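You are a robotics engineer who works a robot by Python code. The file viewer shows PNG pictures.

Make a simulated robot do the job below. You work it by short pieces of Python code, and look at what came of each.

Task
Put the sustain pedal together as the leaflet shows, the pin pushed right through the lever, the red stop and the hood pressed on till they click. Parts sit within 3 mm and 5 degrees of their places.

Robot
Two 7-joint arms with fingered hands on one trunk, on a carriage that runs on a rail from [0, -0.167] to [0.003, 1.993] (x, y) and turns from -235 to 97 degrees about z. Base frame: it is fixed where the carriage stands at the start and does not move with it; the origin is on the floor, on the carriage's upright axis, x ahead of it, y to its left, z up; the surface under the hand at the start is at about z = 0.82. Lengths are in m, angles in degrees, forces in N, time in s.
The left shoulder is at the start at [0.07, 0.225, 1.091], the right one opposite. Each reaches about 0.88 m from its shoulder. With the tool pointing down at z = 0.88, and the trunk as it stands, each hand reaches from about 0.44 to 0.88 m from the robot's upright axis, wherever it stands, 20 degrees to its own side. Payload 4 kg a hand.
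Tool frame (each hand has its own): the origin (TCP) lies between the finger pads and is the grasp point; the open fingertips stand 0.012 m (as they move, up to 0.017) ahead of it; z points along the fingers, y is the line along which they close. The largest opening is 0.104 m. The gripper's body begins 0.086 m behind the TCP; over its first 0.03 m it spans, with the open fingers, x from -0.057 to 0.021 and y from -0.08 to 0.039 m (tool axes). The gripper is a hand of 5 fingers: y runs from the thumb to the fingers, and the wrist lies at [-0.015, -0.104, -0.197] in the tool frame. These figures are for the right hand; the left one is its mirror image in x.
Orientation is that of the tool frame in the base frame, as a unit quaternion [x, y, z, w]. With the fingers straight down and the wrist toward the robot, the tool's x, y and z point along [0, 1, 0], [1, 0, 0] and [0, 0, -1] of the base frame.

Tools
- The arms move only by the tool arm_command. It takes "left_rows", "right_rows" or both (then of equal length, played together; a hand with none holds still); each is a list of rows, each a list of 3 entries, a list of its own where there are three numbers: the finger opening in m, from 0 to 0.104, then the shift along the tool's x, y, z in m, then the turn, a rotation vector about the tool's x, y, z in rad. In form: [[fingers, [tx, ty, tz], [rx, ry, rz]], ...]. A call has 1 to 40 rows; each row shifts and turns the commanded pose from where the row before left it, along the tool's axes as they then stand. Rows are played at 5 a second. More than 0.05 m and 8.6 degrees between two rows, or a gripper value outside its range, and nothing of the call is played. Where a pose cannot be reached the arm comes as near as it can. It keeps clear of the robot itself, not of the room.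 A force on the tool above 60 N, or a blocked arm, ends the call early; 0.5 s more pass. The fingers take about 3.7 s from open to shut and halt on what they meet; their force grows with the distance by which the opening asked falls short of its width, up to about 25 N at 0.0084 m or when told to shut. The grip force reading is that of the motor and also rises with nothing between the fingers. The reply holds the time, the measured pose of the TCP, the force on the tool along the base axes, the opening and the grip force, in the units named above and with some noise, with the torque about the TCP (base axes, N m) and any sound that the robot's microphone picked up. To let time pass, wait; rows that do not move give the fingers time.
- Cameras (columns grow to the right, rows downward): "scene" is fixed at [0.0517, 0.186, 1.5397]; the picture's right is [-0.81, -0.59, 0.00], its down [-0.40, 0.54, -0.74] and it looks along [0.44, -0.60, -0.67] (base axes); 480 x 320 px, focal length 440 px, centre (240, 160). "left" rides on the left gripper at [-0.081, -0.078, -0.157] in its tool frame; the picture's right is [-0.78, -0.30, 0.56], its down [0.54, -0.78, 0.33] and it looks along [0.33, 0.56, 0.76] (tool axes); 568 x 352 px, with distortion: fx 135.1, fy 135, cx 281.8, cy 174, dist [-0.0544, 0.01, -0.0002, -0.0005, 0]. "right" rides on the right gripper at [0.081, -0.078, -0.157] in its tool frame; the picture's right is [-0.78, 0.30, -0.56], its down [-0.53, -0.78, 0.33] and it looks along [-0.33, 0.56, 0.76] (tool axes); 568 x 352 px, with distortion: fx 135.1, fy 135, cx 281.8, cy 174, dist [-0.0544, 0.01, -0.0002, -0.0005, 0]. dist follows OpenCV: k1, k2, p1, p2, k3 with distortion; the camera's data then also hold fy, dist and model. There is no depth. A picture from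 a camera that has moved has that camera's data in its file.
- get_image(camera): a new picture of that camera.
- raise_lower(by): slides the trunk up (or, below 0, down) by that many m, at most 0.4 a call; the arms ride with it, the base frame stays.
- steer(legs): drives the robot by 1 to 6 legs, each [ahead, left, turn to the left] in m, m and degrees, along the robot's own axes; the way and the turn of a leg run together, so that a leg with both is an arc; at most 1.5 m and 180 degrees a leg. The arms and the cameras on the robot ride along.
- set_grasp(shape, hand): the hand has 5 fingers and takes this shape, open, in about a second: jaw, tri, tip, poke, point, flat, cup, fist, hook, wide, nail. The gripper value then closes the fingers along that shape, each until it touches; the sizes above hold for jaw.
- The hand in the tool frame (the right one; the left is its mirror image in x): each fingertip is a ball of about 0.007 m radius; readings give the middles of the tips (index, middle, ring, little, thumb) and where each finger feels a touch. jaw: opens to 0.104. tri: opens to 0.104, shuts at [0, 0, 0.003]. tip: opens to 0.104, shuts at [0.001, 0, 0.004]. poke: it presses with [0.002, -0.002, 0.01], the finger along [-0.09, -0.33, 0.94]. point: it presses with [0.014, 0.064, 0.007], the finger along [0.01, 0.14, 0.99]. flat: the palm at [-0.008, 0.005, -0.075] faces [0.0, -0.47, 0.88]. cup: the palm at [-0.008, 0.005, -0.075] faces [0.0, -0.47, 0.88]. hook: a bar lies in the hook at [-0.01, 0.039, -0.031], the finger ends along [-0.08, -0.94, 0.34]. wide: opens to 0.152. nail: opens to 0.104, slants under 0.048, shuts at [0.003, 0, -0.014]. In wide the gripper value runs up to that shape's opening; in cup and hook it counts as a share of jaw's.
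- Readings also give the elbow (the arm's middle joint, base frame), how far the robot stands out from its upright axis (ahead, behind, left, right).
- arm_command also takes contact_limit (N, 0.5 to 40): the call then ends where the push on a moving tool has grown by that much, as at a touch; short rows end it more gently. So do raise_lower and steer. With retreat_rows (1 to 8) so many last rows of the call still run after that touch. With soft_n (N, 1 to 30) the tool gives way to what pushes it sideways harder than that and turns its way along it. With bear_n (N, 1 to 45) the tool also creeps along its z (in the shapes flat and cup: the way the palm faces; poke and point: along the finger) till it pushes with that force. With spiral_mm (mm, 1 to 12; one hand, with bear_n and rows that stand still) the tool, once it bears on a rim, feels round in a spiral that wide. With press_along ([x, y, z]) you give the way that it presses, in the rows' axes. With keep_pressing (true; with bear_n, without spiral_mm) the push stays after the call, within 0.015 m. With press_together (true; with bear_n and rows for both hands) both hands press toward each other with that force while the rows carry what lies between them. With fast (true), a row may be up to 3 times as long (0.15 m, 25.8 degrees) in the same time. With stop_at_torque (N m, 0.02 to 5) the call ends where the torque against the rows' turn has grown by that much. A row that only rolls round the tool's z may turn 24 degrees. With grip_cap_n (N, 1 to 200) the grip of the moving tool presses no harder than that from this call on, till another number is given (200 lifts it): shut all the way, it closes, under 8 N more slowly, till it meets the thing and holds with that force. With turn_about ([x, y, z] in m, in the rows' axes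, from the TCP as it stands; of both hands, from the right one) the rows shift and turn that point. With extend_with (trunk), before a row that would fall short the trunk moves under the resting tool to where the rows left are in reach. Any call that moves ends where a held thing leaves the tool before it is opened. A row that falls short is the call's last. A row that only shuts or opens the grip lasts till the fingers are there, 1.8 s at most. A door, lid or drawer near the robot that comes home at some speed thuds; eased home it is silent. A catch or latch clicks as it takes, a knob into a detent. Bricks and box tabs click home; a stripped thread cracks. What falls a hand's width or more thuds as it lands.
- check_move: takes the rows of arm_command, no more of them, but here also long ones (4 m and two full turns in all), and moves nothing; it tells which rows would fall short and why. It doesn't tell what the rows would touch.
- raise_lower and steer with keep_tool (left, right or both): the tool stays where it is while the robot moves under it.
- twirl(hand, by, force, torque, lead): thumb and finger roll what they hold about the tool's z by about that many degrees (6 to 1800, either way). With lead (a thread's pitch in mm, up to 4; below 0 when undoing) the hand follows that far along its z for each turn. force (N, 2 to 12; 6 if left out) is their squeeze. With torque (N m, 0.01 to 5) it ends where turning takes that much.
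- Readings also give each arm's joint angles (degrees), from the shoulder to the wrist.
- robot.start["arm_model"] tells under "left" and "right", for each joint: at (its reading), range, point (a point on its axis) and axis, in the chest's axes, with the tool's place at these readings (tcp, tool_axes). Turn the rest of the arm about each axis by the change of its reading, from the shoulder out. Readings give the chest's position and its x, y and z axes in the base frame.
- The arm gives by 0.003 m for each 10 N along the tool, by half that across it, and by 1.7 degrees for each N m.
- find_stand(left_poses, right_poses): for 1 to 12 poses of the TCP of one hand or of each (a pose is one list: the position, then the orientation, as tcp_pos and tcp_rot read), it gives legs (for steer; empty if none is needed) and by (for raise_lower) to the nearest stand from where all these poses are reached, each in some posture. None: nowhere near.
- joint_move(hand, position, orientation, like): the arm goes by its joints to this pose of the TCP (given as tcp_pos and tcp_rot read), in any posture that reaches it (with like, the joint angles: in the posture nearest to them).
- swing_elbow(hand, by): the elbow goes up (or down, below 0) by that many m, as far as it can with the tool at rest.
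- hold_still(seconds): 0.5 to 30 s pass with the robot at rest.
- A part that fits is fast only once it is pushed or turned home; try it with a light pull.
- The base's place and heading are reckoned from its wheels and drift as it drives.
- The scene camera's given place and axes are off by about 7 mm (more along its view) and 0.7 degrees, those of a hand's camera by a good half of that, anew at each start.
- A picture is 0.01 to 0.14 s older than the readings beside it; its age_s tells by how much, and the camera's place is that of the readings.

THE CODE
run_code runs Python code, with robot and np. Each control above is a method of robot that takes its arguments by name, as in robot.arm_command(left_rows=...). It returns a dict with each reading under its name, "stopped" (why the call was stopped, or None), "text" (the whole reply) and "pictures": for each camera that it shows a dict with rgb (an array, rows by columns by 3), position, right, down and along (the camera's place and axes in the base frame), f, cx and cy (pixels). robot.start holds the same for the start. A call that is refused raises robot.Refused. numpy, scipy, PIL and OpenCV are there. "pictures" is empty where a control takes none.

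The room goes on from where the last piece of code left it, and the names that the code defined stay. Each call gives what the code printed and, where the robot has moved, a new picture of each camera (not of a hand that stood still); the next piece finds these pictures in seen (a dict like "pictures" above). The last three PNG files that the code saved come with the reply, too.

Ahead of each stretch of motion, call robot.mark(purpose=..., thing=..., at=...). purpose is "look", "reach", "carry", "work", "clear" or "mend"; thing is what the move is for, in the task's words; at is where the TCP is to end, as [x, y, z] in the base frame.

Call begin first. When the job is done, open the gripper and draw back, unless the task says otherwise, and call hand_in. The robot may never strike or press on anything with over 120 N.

Request:
begin()

```text
The code runs in /workdir/runs/start0.
time: 0.0
left_tcp_pos: [0.6176, -0.0936, 1.2277]
left_tcp_rot: [0.707, 0.708, 0.0, 0.0]
left_force: [-0.3, 0.4, -0.7]
left_ft_torque: [-0.01, 0.0, 0.01]
left_width: 0.1037
left_finger_force: 0.1
left_shape: jaw
left_fingertips: [[-0.0065, 0.0573, 0.0027], [0.0108, 0.0586, 0.0039], [0.0279, 0.0605, -0.0002], [0.0429, 0.0567, -0.019], [-0.0003, -0.0594, 0.0012]]
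left_joint angles: [111.7, -15.2, -46.1, 40.4, 42.2, -105.8, 42.5]
left_elbow: [0.3678, 0.1233, 1.2227]
right_tcp_pos: [0.33, -0.3986, 1.0705]
right_tcp_rot: [0.707, 0.707, -0.001, 0.0]
right_force: [0.5, -0.2, 0.0]
right_ft_torque: [0.02, 0.03, -0.04]
right_width: 0.1039
right_finger_force: 0.1
right_shape: jaw
right_fingertips: [[0.0061, 0.0589, 0.0026], [-0.011, 0.059, 0.0045], [-0.0284, 0.0596, -0.0002], [-0.0434, 0.0575, -0.0187], [-0.0008, -0.0592, 0.0018]]
right_joint angles: [0.9, 75.2, 53.7, 132.6, 92.3, -110.3, 32.4]
right_elbow: [0.0807, -0.5599, 1.0181]
trunk travel left (down, up): [-0.586, 0.354]
robot x, y, heading: [-0.0017, -0.0007, 0.2]
stands out: [0.694, 0.228, 2.213, 0.63]
chest position: [-0.0002, -0.0002, 1.0901]
chest axes: [[1.0, 0.0, 0.0], [0.0, 1.0, 0.0], [0.0, 0.0, 1.0]]
at 0 s; pictures: scene, right, left
```

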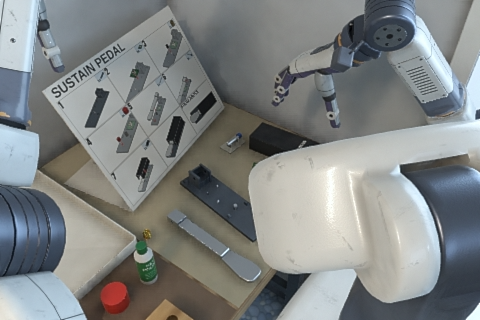

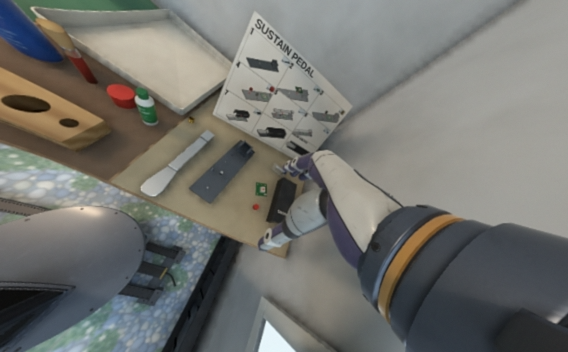

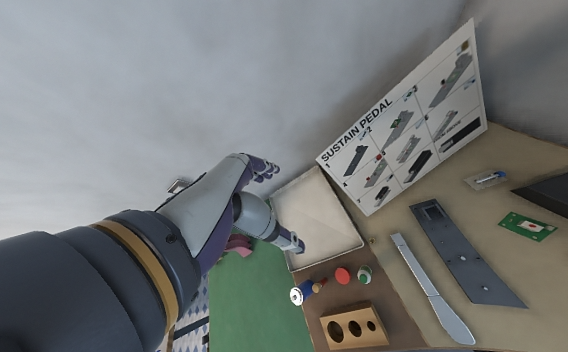

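```python
from PIL import Image
import cv2, json
print(robot.start.keys())
print(robot.start['text'])
for k,v in robot.start['pictures'].items():
    print(k,{a:(b if a!='rgb' else b.shape) for a,b in v.items()})
print(robot.start['arm_model'])
print([m for m in dir(robot) if not m.startswith('_')])
def crop(img,x0,y0,x1,y1,s,name):
    im=Image.fromarray(np.asarray(img)[y0:y1,x0:x1].astype(np.uint8)).resize(((x1-x0)*s,(y1-y0)*s),Image.BICUBIC); im.save(name); return im
P=robot.start['pictures']
crop(P['scene']['rgb'],30,0,240,220,5,'a.png')
crop(P['left']['rgb'],300,10,500,230,5,'b.png')
crop(P['right']['rgb'],130,0,370,260,4,'c.png')
```

```text
dict_keys(['stopped', 'text', 'time', 'left_tcp_pos', 'left_tcp_rot', 'left_force', 'left_ft_torque', 'left_width', 'left_finger_force', 'left_shape', 'left_fingertips', 'left_joint angles', 'left_elbow', 'right_tcp_pos', 'right_tcp_rot', 'right_force', 'right_ft_torque', 'right_width', 'right_finger_force', 'right_shape', 'right_fingertips', 'right_joint angles', 'right_elbow', 'trunk travel left (down, up)', 'robot x, y, heading', 'stands out', 'chest position', 'chest axes', 'pictures', 'arm_model'])
time: 0.0
left_tcp_pos: [0.6176, -0.0936, 1.2277]
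left_tcp_rot: [0.707, 0.708, 0.0, 0.0]
left_force: [-0.3, 0.4, -0.7]
left_ft_torque: [-0.01, 0.0, 0.01]
left_width: 0.1037
left_finger_force: 0.1
left_shape: jaw
left_fingertips: [[-0.0065, 0.0573, 0.0027], [0.0108, 0.0586, 0.0039], [0.0279, 0.0605, -0.0002], [0.0429, 0.0567, -0.019], [-0.0003, -0.0594, 0.0012]]
left_joint angles: [111.7, -15.2, -46.1, 40.4, 42.2, -105.8, 42.5]
left_elbow: [0.3678, 0.1233, 1.2227]
right_tcp_pos: [0.33, -0.3986, 1.0705]
right_tcp_rot: [0.707, 0.707, -0.001, 0.0]
right_force: [0.5, -0.2, 0.0]
right_ft_torque: [0.02, 0.03, -0.04]
right_width: 0.1039
right_finger_force: 0.1
right_shape: jaw
right_fingertips: [[0.0061, 0.0589, 0.0026], [-0.011, 0.059, 0.0045], [-0.0284, 0.0596, -0.0002], [-0.0434, 0.0575, -0.0187], [-0.0008, -0.0592, 0.0018]]
right_joint angles: [0.9, 75.2, 53.7, 132.6, 92.3, -110.3, 32.4]
right_elbow: [0.0807, -0.5599, 1.0181]
trunk travel left (down, up): [-0.586, 0.354]
robot x, y, heading: [-0.0017, -0.0007, 0.2]
stands out: [0.694, 0.228, 2.213, 0.63]
chest position: [-0.0002, -0.0002, 1.0901]
chest axes: [[1.0, 0.0, 0.0], [0.0, 1.0, 0.0], [0.0, 0.0, 1.0]]
scene {'position': array([0.0517, 0.186 , 1.5397]), 'right': array([-0.8079, -0.5893,  0.    ]), 'down': array([-0.3966,  0.5437, -0.7397]), 'along': array([ 0.4359, -0.5976, -0.6729]), 'f': 439.6, 'cx': 240.0, 'cy': 160.0, 'age_s': 0.113, 'rgb': (320, 480, 3)}
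right {'position': array([ 0.252 , -0.3176,  1.2281]), 'right': array([ 0.2939, -0.7768,  0.5571]), 'down': array([-0.7773, -0.5333, -0.3336]), 'along': array([ 0.5562, -0.335 , -0.7604]), 'f': 135.1, 'cx': 281.8, 'cy': 174.0, 'fy': 135.0, 'dist': array([-0.0544,  0.01  , -0.0002, -0.0005,  0.    ]), 'model': 'radial', 'age_s': 0.094, 'rgb': (352, 568, 3)}
left {'position': array([ 0.5393, -0.1732,  1.384 ]), 'right': array([-0.2962, -0.7772, -0.5553]), 'down': array([-0.7774,  0.5339, -0.3326]), 'along': array([ 0.5549,  0.3332, -0.7624]), 'f': 135.1, 'cx': 281.8, 'cy': 174.0, 'fy': 135.0, 'dist': array([-0.0544,  0.01  , -0.0002, -0.0005,  0.    ]), 'model': 'radial', 'age_s': 0.088, 'rgb': (352, 568, 3)}
{'left': {'at': [111.66, -15.18, -46.08, 40.42, 42.18, -105.79, 42.53], 'range': [[-66.0, 170.0], [-23.0, 147.0], [-147.0, 147.0], [2.0, 144.0], [-164.0, 164.0], [-115.0, 115.0], [-172.0, 172.0]], 'point': [[0.07, 0.155, 0.0], [0.07, 0.225, 0.0], [0.1615, 0.1983, 0.0363], [0.3663, 0.1221, 0.1326], [0.4258, 0.0627, 0.1944], [0.5135, -0.0788, 0.3346], [0.5466, -0.0787, 0.2906]], 'axis': [[0.0, -1.0, 0.0], [-0.3691, 0.0, 0.9294], [-0.897, 0.2619, -0.3562], [0.097, -0.6695, -0.7365], [-0.4032, 0.6501, -0.6441], [-0.5391, -0.7374, -0.4068], [-0.6018, -0.0007, 0.7987]], 'slides': [False, False, False, False, False, False, False], 'tcp': [0.618, -0.0937, 0.1373], 'tool_axes': [[-0.001, 1.0, 0.0001], [1.0, 0.001, 0.0], [0.0, 0.0001, -1.0]]}, 'right': {'at': [0.92, 75.18, 53.72, 132.56, 92.34, -110.31, 32.37], 'range': [[-66.0, 170.0], [-23.0, 147.0], [-147.0, 147.0], [2.0, 144.0], [-164.0, 164.0], [-115.0, 115.0], [-172.0, 172.0]], 'point': [[0.07, -0.155, 0.0], [0.07, -0.225, 0.0], [0.0704, -0.3236, -0.0261], [0.083, -0.5578, -0.0712], [0.1342, -0.5234, 0.0129], [0.2265, -0.4142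, 0.177], [0.2596, -0.4142, 0.133]], 'axis': [[0.0, -1.0, 0.0], [-0.9999, 0.0, -0.0161], [0.0041, -0.9667, -0.2557], [-0.8152, -0.1513, 0.559], [0.4238, 0.502, 0.7539], [0.4277, -0.8446, 0.322], [0.6018, 0.0002, -0.7987]], 'slides': [False, False, False, False, False, False, False], 'tcp': [0.3309, -0.3992, -0.0203], 'tool_axes': [[-0.0001, 1.0, 0.0002], [1.0, 0.0001, -0.0001], [-0.0001, 0.0002, -1.0]]}}
['Refused', 'start']
at 0 s; pictures: a.png, b.png, c.png
```

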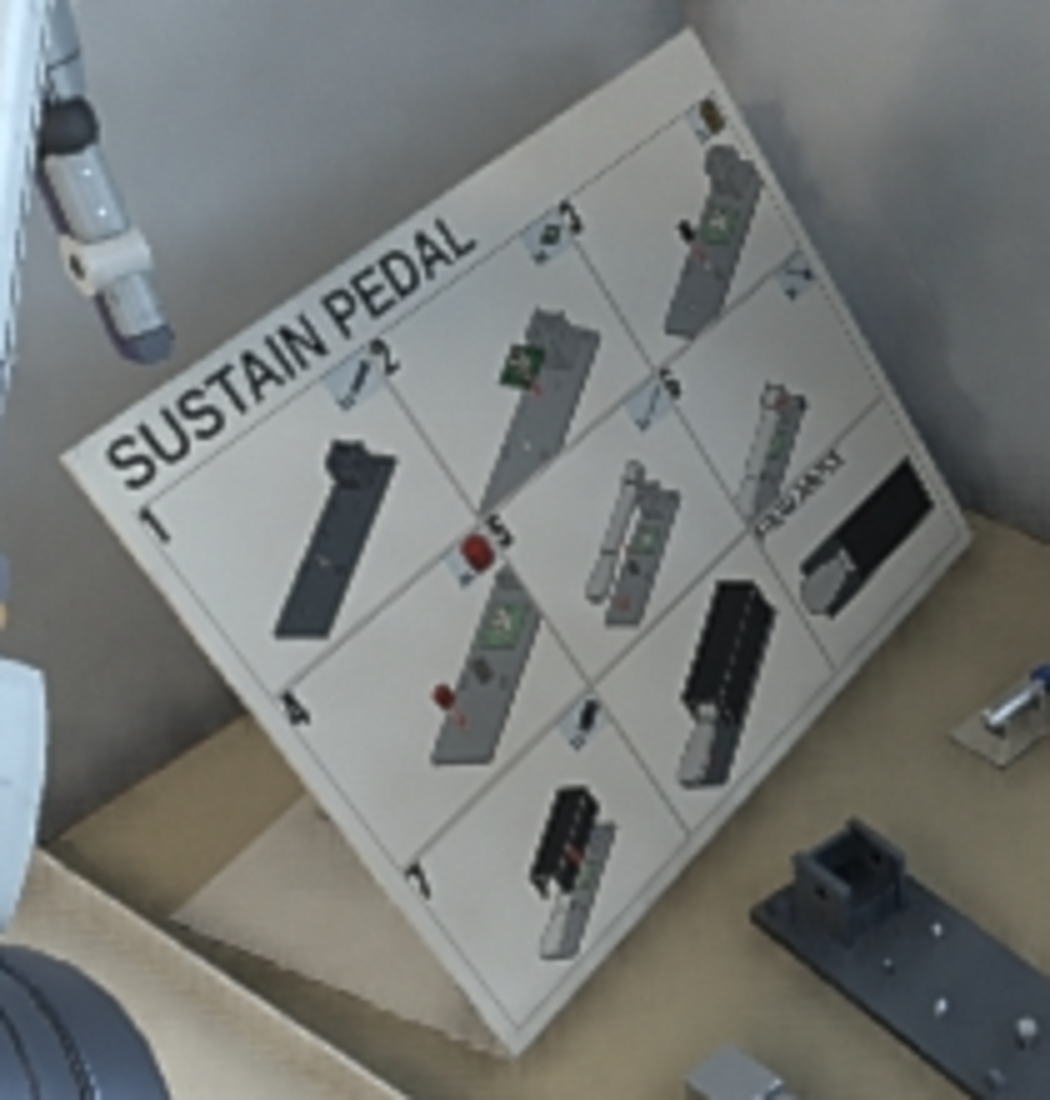

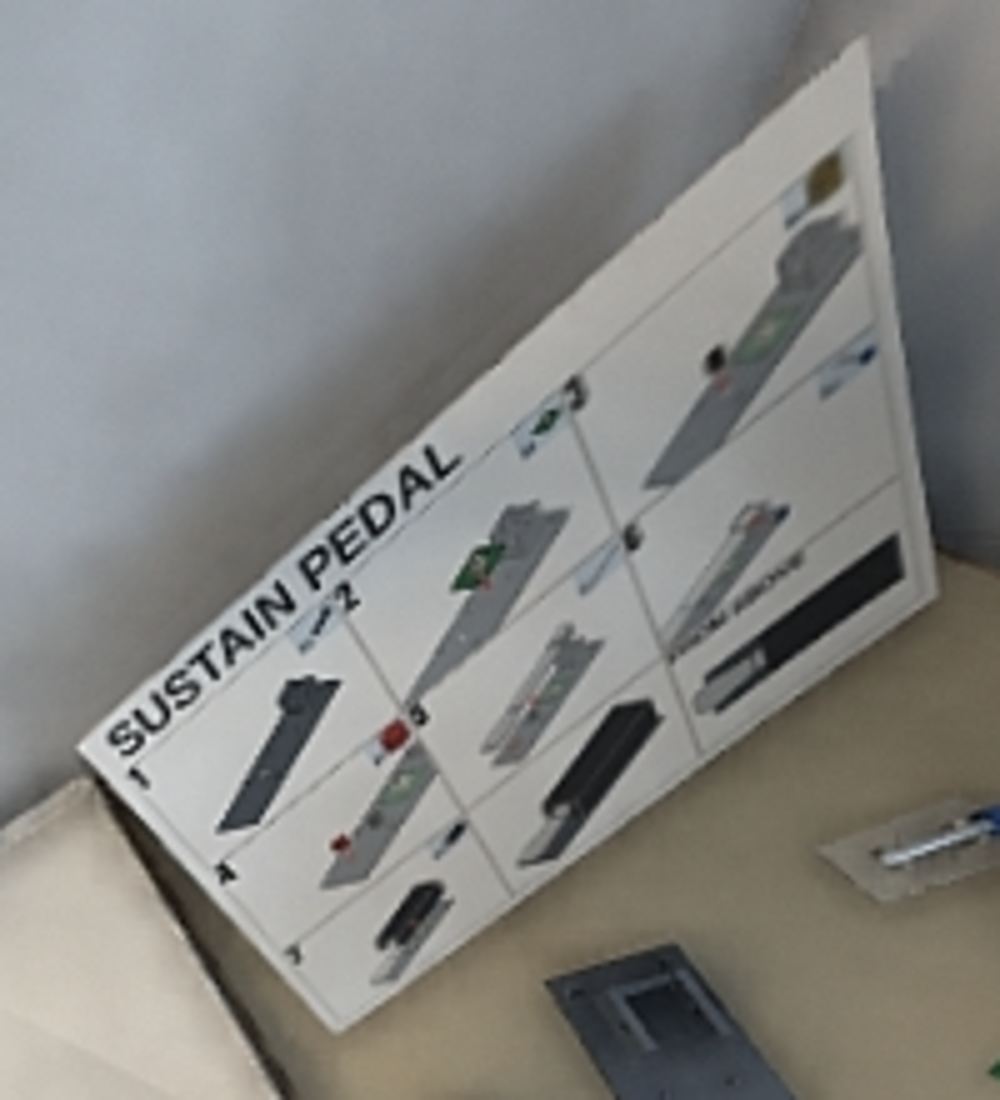

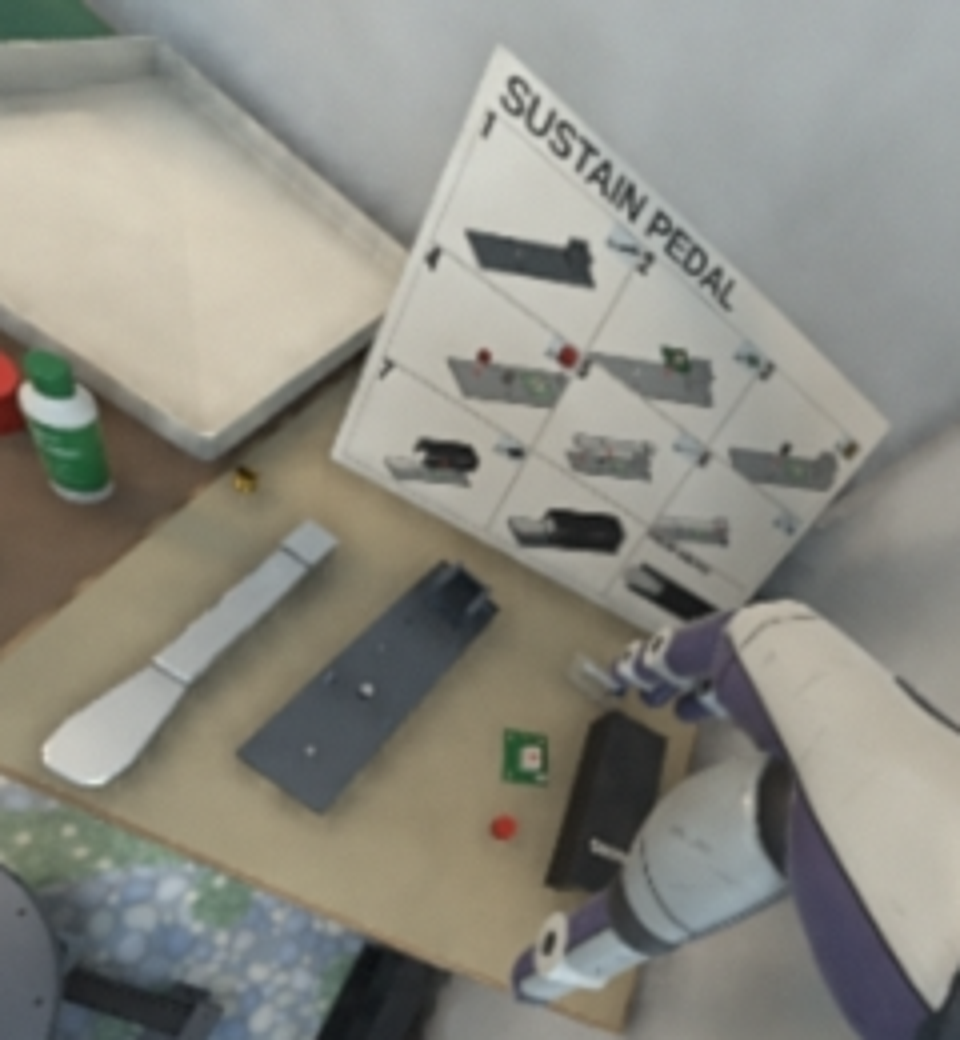

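```python
from scipy.spatial.transform import Rotation as Rot
import time
def cam_R(c): 
    R=np.array([c['right'],c['down'],c['along']],float)
    u,s,vt=np.linalg.svd(R); return u@vt
def Kd(c):
    K=np.array([[c['f'],0,c['cx']],[0,c.get('fy',c['f']),c['cy']],[0,0,1.]]); d=np.array(c.get('dist',np.zeros(5)),float); return K,d
def proj(c,X):
    X=np.asarray(X,float); sh=X.shape[:-1]; X=X.reshape(-1,3)
    p=(X-np.asarray(c['position']))@cam_R(c).T
    K,d=Kd(c); z=np.where(p[:,2]>1e-4,p[:,2],np.nan)
    x=p[:,0]/z;y=p[:,1]/z; r2=x*x+y*y
    k=1+d[0]*r2+d[1]*r2*r2+d[4]*r2**3
    xd=x*k+2*d[2]*x*y+d[3]*(r2+2*x*x); yd=y*k+d[2]*(r2+2*y*y)+2*d[3]*x*y
    return np.stack([K[0,0]*xd+K[0,2],K[1,1]*yd+K[1,2]],-1).reshape(*sh,2)
def ray(c,uv):
    K,d=Kd(c)
    xd=(uv[0]-K[0,2])/K[0,0]; yd=(uv[1]-K[1,2])/K[1,1]
    from scipy.optimize import fsolve
    def f(v):
        x,y=v; r2=x*x+y*y;k=1+d[0]*r2+d[1]*r2*r2+d[4]*r2**3
        return [x*k+2*d[2]*x*y+d[3]*(r2+2*x*x)-xd, y*k+d[2]*(r2+2*y*y)+2*d[3]*x*y-yd]
    x,y=fsolve(f,[xd,yd]) if np.any(d) else (xd,yd)
    v=cam_R(c).T@np.array([x,y,1.]); return v/np.linalg.norm(v)
def onz(c,uv,z):
    r=ray(c,uv); o=np.asarray(c['position']); return o+r*(z-o[2])/r[2]
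def tri(obs):
    A=np.zeros((3,3));b=np.zeros(3);L=[]
    for c,uv in obs:
        r=ray(c,uv);o=np.asarray(c['position']);M=np.eye(3)-np.outer(r,r);A+=M;b+=M@o;L.append((M,o))
    X=np.linalg.solve(A,b); return X,[round(1000*np.linalg.norm(M@(X-o)),1) for M,o in L]
def grab(name,n=8):
    ims=[];cs=[]
    for i in range(n):
        c=robot.get_image(camera=name)['pictures'][name]; ims.append(c['rgb'].astype(np.float32)); cs.append(c)
    c=dict(c); c['rgb']=np.mean(ims,0)
    for k in ['position','right','down','along']: c[k]=np.mean([x[k] for x in cs],0)
    c['raw']=ims
    return c
t=time.time()
S0=grab('scene',12);R0=grab('right',12);L0=grab('left',12)
print(time.time()-t, robot.get_image(camera='scene')['text'])
print([np.std(np.array(c['raw']),0).mean() for c in (S0,R0,L0)])
from PIL import ImageDraw
def zoom(c,x0,y0,x1,y1,s,name,gain=1.0,gamma=1.0,pts=None,step=10):
    img=np.clip(255*(np.clip(c['rgb']*gain,0,255)/255.)**gamma,0,255).astype(np.float32)
    # output pixel (i) <-> source pixel index x0+i/s
    U,V=np.meshgrid(x0+np.arange(int((x1-x0)*s))/s,y0+np.arange(int((y1-y0)*s))/s)
    o=cv2.remap(img,U.astype(np.float32),V.astype(np.float32),cv2.INTER_CUBIC)
    im=Image.fromarray(np.clip(o,0,255).astype(np.uint8)); d=ImageDraw.Draw(im)
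    for x in range(-(-x0//step)*step,x1,step): d.line([((x-x0)*s,0),((x-x0)*s,7)],fill=(255,255,0)); d.text(((x-x0)*s+2,8),str(x),fill=(255,255,0))
    for y in range(-(-y0//step)*step,y1,step): d.line([(0,(y-y0)*s),(7,(y-y0)*s)],fill=(255,255,0)); d.text((9,(y-y0)*s-5),str(y),fill=(255,255,0))
    if pts is not None:
        for p in pts:
            u,v=(p[0]-x0)*s,(p[1]-y0)*s
            if np.isfinite(u): d.ellipse([u-1.5,v-1.5,u+1.5,v+1.5],fill=(255,0,255))
    im.save(name); return im
zoom(S0,130,110,330,300,6,'a.png')
zoom(R0,130,100,320,240,6,'b.png')
zoom(L0,360,160,568,352,6,'c.png',gain=1.3)
```

```text
11.347718238830566 taken
[np.float32(0.7295209), np.float32(6.7094126), np.float32(6.069867)]
at 0 s; pictures: a.png, b.png, c.png
```

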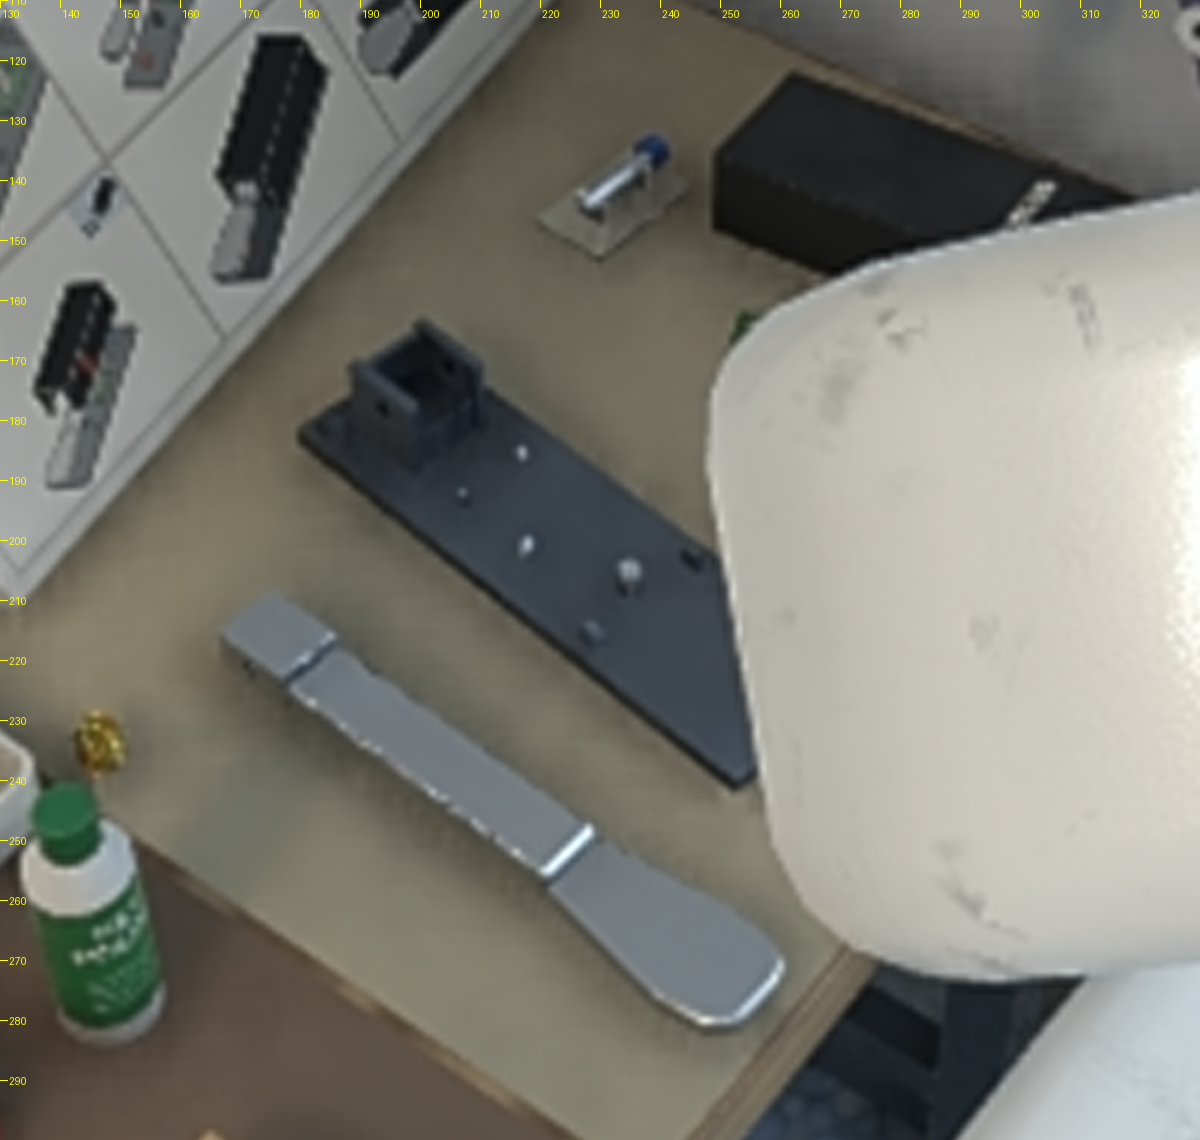

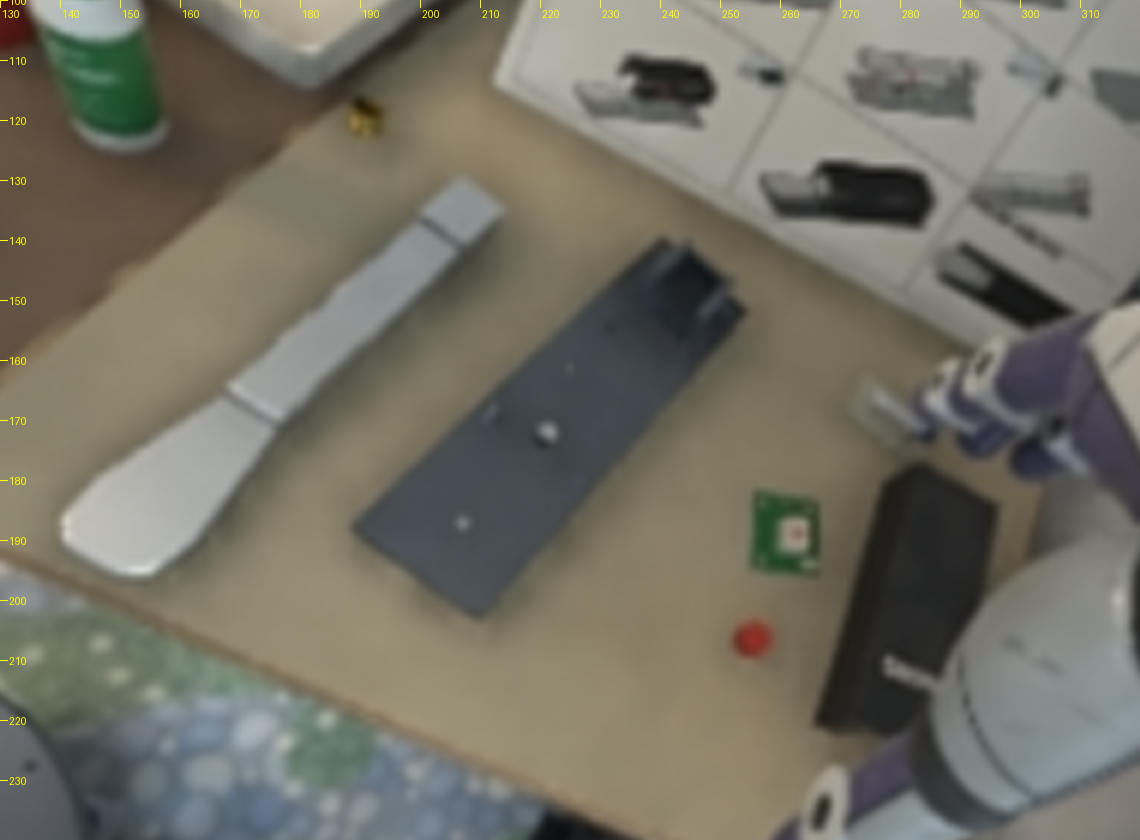

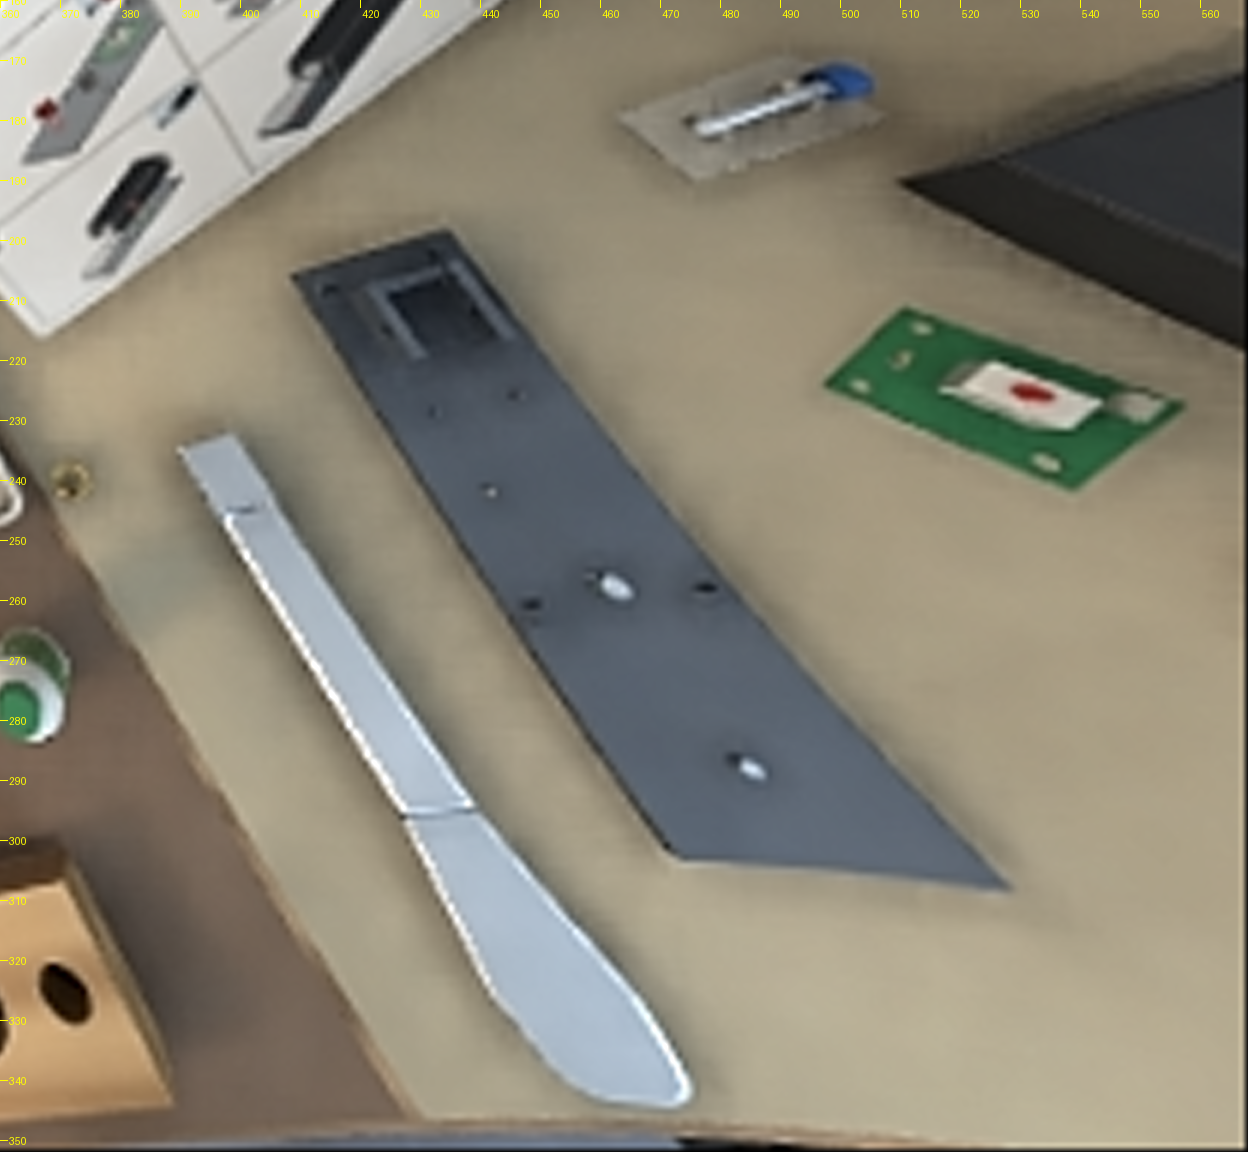

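```python
def zp(x0,y0,s): return lambda u,v:(x0+u/s,y0+v/s)
s_=zp(130,110,6); r_=zp(130,100,6); l_=zp(360,160,6)
feat={
'base_backL':[(S0,s_(299,431)),(R0,r_(664,238)),(L0,l_(291,275))],
'base_frontL':[(S0,s_(738,783)),(R0,r_(351,527)),(L0,l_(680,858))],
'base_frontR':[(R0,r_(480,618)),(L0,l_(1015,890))],
'base_backR':[(R0,r_(748,311)),(L0,l_(449,229))],
'springpost':[(S0,s_(630,569)),(R0,r_(547,431)),(L0,l_(617,587))],
'stoppost':[(R0,r_(463,523)),(L0,l_(753,768))],
'peg':[(S0,s_(527,543)),(R0,r_(571,368)),(L0,l_(491,491))],
'spring':[(S0,s_(100,741)),(R0,r_(365,118)),(L0,l_(69,483))],
'btn':[(R0,r_(796,533)),(L0,l_(1033,392))],
'pinhead':[(S0,s_(652,152)),(L0,l_(842,82))],
'pintip':[(S0,s_(585,206)),(L0,l_(698,131))],
'leafBL':[(S0,s_(15,605)),(R0,r_(494,84)),(L0,l_(45,338))],
}
for k,o in feat.items(): 
    X,e=tri(o); print(k,X.round(4),e)
def topview(c,x0,x1,y0,y1,z,res,name=None,gain=1.,gamma=1.,step=0.02,pts=None):
    # picture up = +x, left = +y
    xs=np.arange(x1,x0,-res); ys=np.arange(y1,y0,-res)
    Y,X=np.meshgrid(ys,xs); uv=proj(c,np.stack([X,Y,np.full_like(X,z)],-1)).astype(np.float32)
    img=np.clip(255*(np.clip(c['rgb']*gain,0,255)/255.)**gamma,0,255).astype(np.float32)
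    o=cv2.remap(img,np.nan_to_num(uv[...,0],nan=-9),np.nan_to_num(uv[...,1],nan=-9),cv2.INTER_CUBIC)
    im=Image.fromarray(np.clip(o,0,255).astype(np.uint8)); d=ImageDraw.Draw(im)
    for x in np.arange(np.ceil(x0/step)*step,x1,step):
        v=(x1-x)/res; d.line([(0,v),(8,v)],fill=(255,255,0)); d.text((10,v-5),'%.3f'%x,fill=(255,255,0))
        for y in np.arange(np.ceil(y0/step)*step,y1,step):
            u=(y1-y)/res; d.line([(u-2,v),(u+2,v)],fill=(0,255,255)); d.line([(u,v-2),(u,v+2)],fill=(0,255,255))
    for y in np.arange(np.ceil(y0/step)*step,y1,step):
        u=(y1-y)/res; d.line([(u,0),(u,8)],fill=(255,255,0)); d.text((u-15,10),'%.3f'%y,fill=(255,255,0))
    if pts is not None:
        for p in pts:
            u=(y1-p[1])/res; v=(x1-p[0])/res; d.ellipse([u-2,v-2,u+2,v+2],fill=(255,0,255))
    if name: im.save(name)
    return im
src=np.float32([[30+62/5,458/5],[30+690/5,28/5],[30+972/5,541/5],[30+515/5,1057/5]])-0.4
H=cv2.getPerspectiveTransform(src,np.float32([[0,0],[1400,0],[1400,1100],[0,1100]]))
Image.fromarray(np.clip(cv2.warpPerspective(S0['rgb']*1.35,H,(1400,1100),flags=cv2.INTER_CUBIC),0,255).astype(np.uint8)).save('a.png')
```

```text
base_backL [ 0.5676 -0.296   0.835 ] [np.float64(6.1), np.float64(5.8), np.float64(4.5)]
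base_frontL [ 0.3433 -0.262   0.8354] [np.float64(3.7), np.float64(4.5), np.float64(3.2)]
base_frontR [ 0.3313 -0.3272  0.8292] [np.float64(1.7), np.float64(1.7)]
base_backR [ 0.5579 -0.3612  0.8272] [np.float64(0.9), np.float64(0.9)]
springpost [ 0.4203 -0.3059  0.8491] [np.float64(4.3), np.float64(4.5), np.float64(2.6)]
stoppost [ 0.3631 -0.2988  0.8343] [np.float64(1.8), np.float64(1.8)]
peg [ 0.4595 -0.2975  0.8429] [np.float64(5.3), np.float64(5.5), np.float64(3.5)]
spring [ 0.5209 -0.1478  0.837 ] [np.float64(6.7), np.float64(6.9), np.float64(4.1)]
btn [ 0.4446 -0.4446  0.8345] [np.float64(0.3), np.float64(0.3)]
pinhead [ 0.5499 -0.4881  0.8571] [np.float64(2.4), np.float64(2.4)]
pintip [ 0.5524 -0.4459  0.8559] [np.float64(2.5), np.float64(2.5)]
leafBL [ 0.5904 -0.1757  0.8331] [np.float64(6.9), np.float64(6.1), np.float64(2.3)]
at 0 s; pictures: a.png
```

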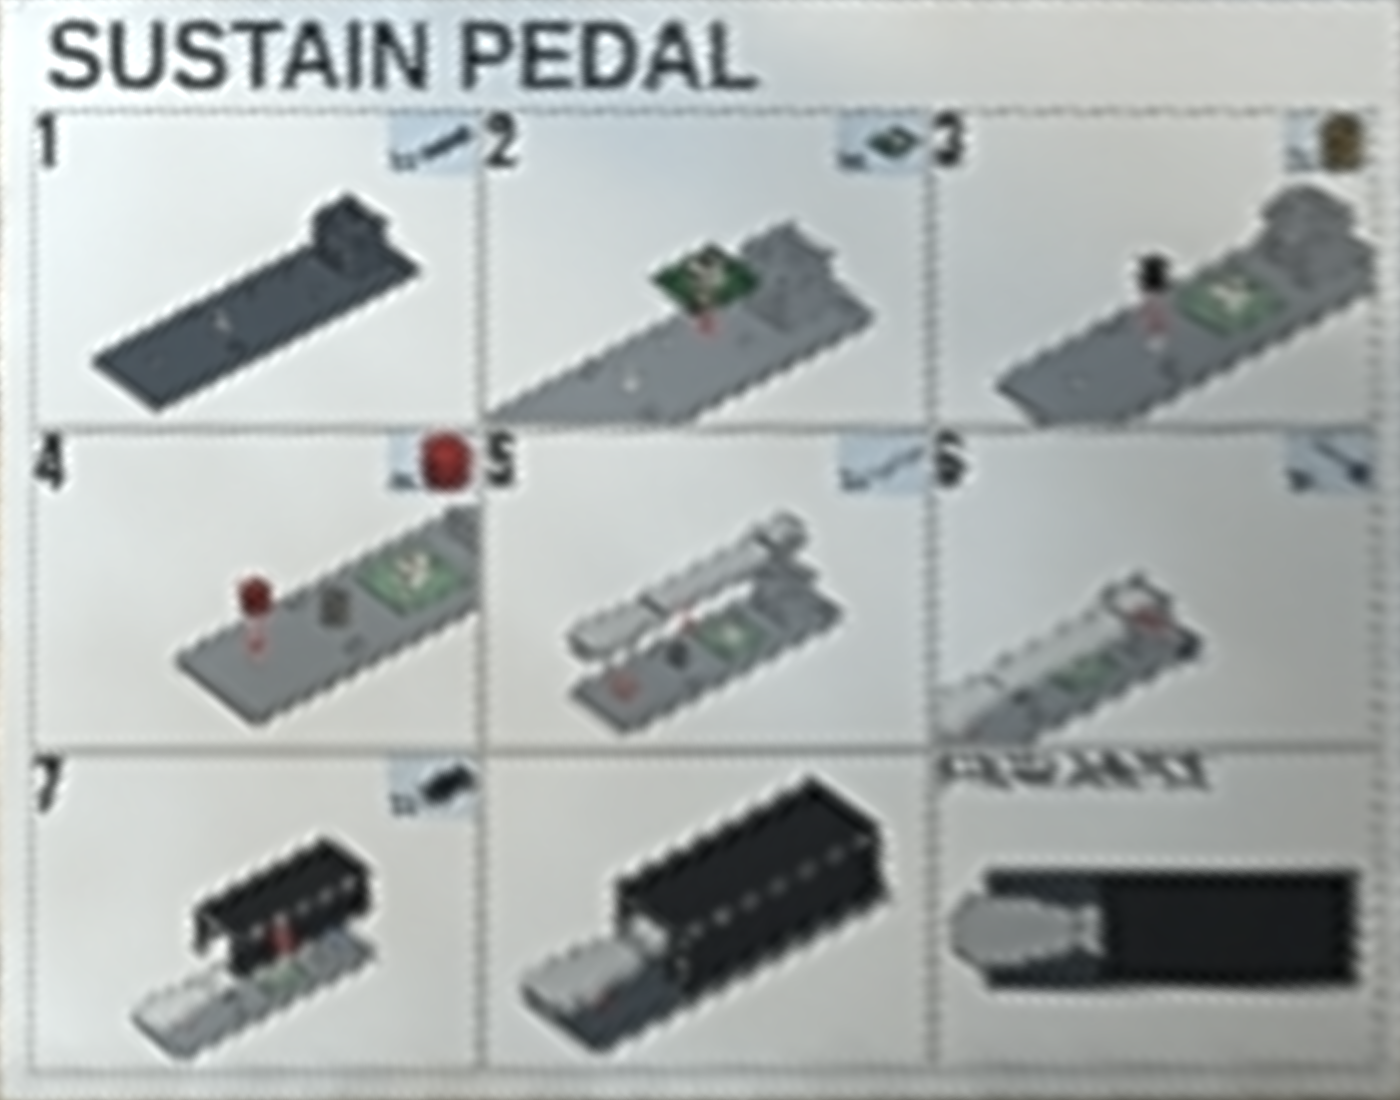

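```python
topview(L0,0.24,0.66,-0.60,-0.08,0.824,0.0004,'a.png',gain=1.4)
topview(R0,0.24,0.66,-0.60,-0.08,0.824,0.0004,'b.png',gain=1.2)
topview(S0,0.24,0.66,-0.60,-0.08,0.824,0.0004,'c.png',gain=1.4)
```

```text
at 0 s; pictures: a.png, b.png, c.png
```

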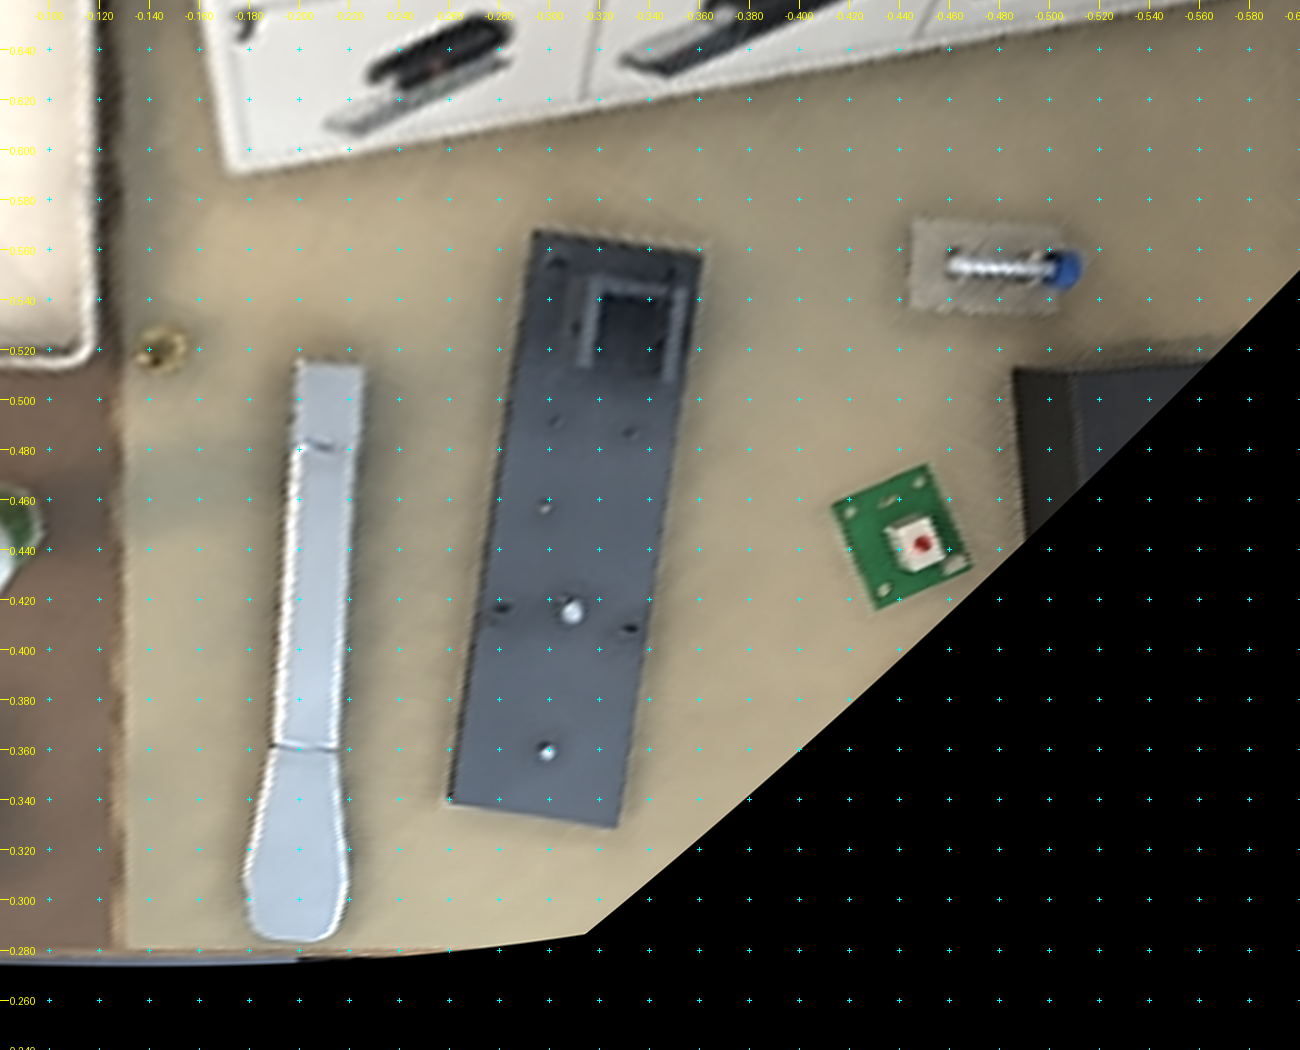

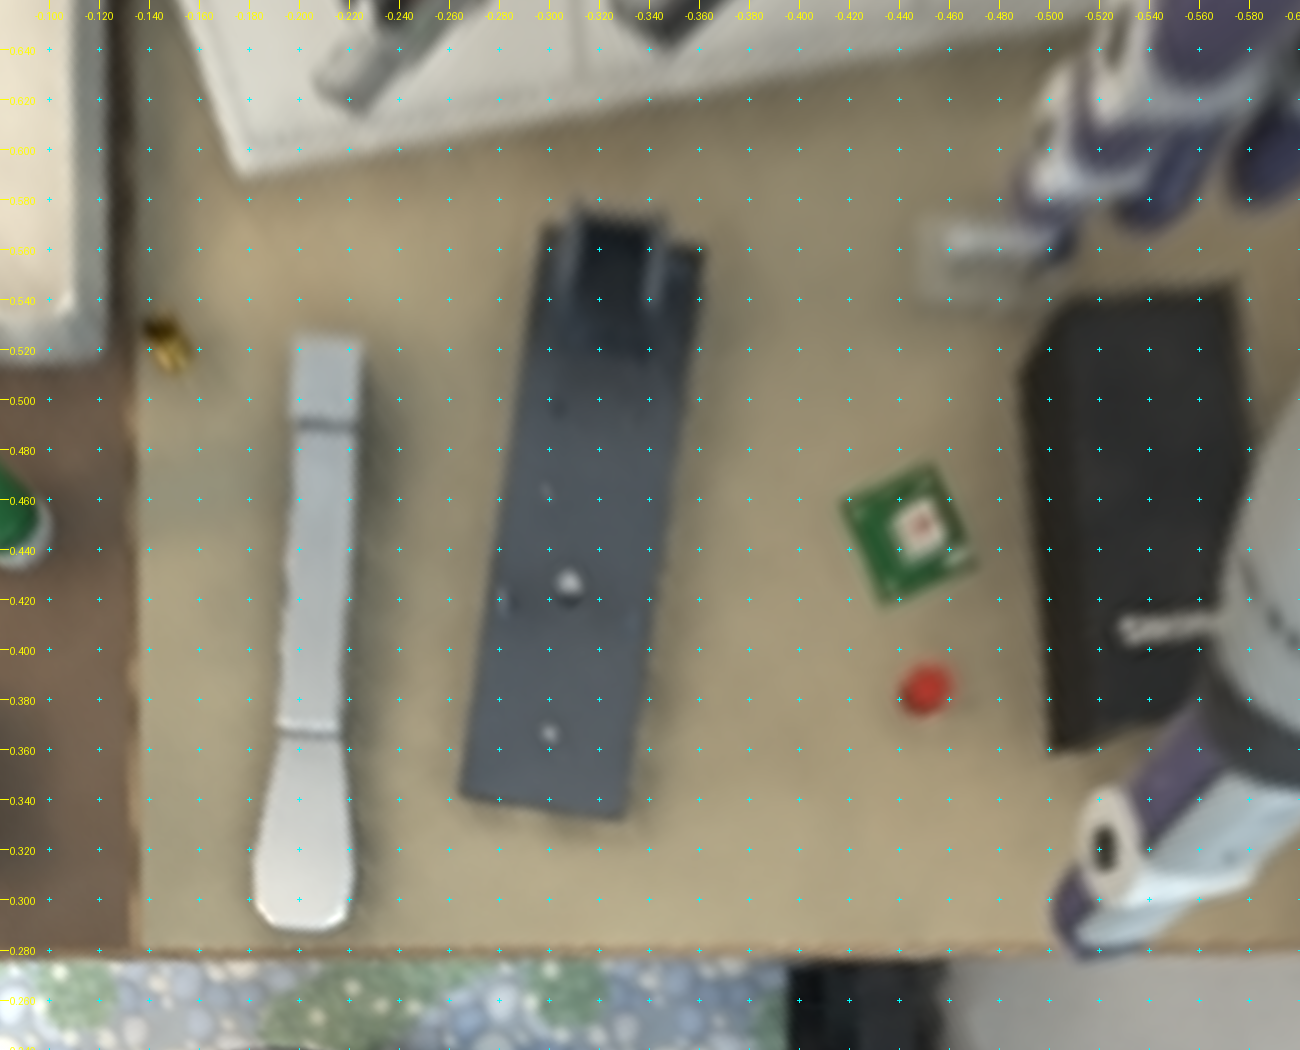

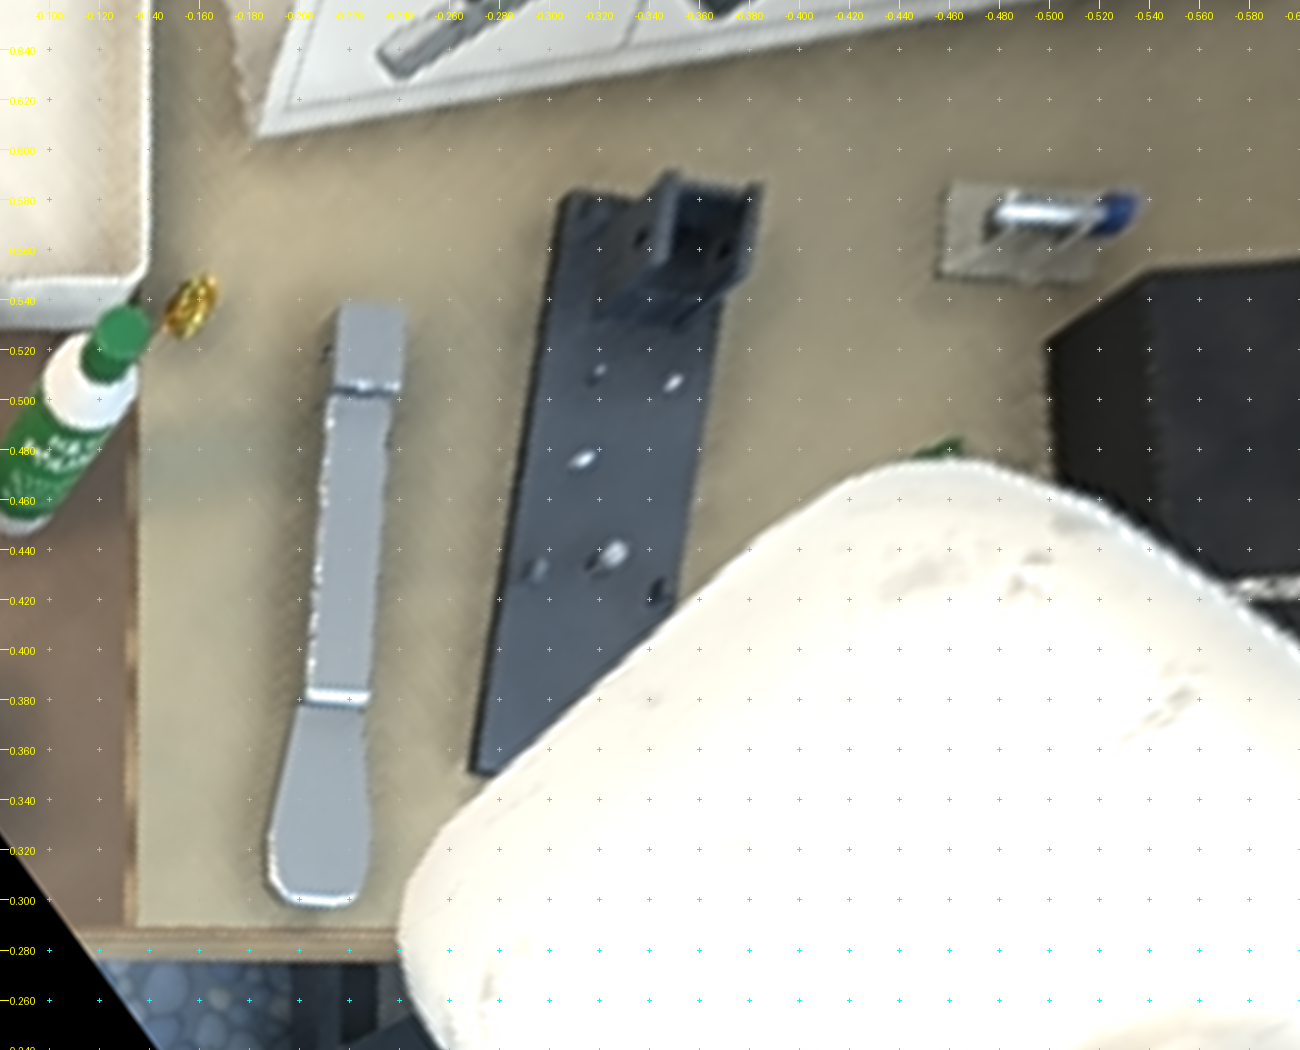

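```python
zoom(R0,0,0,568,352,2.5,'a.png',gain=1.2,gamma=0.8,step=20)
zoom(S0,0,0,480,320,3,'b.png',gain=1.2,step=20)
zoom(L0,0,0,568,352,2.5,'c.png',gain=1.3,step=20)
for uv in [(220,238),(160,345),(240,245),(180,350)]: print(uv,onz(R0,uv,0).round(3))
for i in range(4):
    r=robot.get_image(camera='right'); c=r['pictures']['right']; print(r.keys(),c['position'],c['along'])
AM=robot.start['arm_model']
def fk(h,q,full=False):
    m=AM[h]; R=np.eye(3); t=np.zeros(3); pts=[]
    for i in range(7):
        a=np.array(m['axis'][i]);a=a/np.linalg.norm(a);p=np.array(m['point'][i])
        pts.append(R@p+t)
        Ri=Rot.from_rotvec(a*np.radians(q[i]-m['at'][i])).as_matrix()
        t=t+R@(p-Ri@p); R=R@Ri
    P=R@np.array(m['tcp'])+t; RT=R@np.array(m['tool_axes']).T
    return (P,RT,np.array(pts)) if full else (P,RT)
print(fk('right',robot.start['right_joint angles'],True))
```

```text
(220, 238) [ 0.295 -0.557  0.   ]
(160, 345) [-0.302 -0.534  0.   ]
(240, 245) [ 0.303 -0.732  0.   ]
(180, 350) [-0.315 -0.65   0.   ]
dict_keys(['stopped', 'text', 'taken', 'pictures']) [ 0.252  -0.3176  1.2281] [ 0.5562 -0.335  -0.7604]
dict_keys(['stopped', 'text', 'taken', 'pictures']) [ 0.252  -0.3176  1.2281] [ 0.5562 -0.335  -0.7604]
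dict_keys(['stopped', 'text', 'taken', 'pictures']) [ 0.252  -0.3176  1.2281] [ 0.5562 -0.335  -0.7604]
dict_keys(['stopped', 'text', 'taken', 'pictures']) [ 0.252  -0.3176  1.2281] [ 0.5562 -0.335  -0.7604]
(array([ 0.3309448 , -0.39913385, -0.02042874]), array([[ 3.13848031e-04,  9.99999944e-01, -1.82747367e-04],
       [ 9.99999780e-01, -3.13982310e-04, -6.25596643e-04],
       [-6.25663978e-04, -1.82570965e-04, -9.99999813e-01]]), array([[ 0.07      , -0.155     ,  0.        ],
       [ 0.07      , -0.225     ,  0.        ],
       [ 0.07039035, -0.32360911, -0.02606572],
       [ 0.082979  , -0.55782384, -0.07109229],
       [ 0.13421151, -0.52332226,  0.01294628],
       [ 0.22655494, -0.41392771,  0.17689219],
       [ 0.25965129, -0.41397776,  0.13288948]]))
at 0 s; pictures: a.png, b.png, c.png
```

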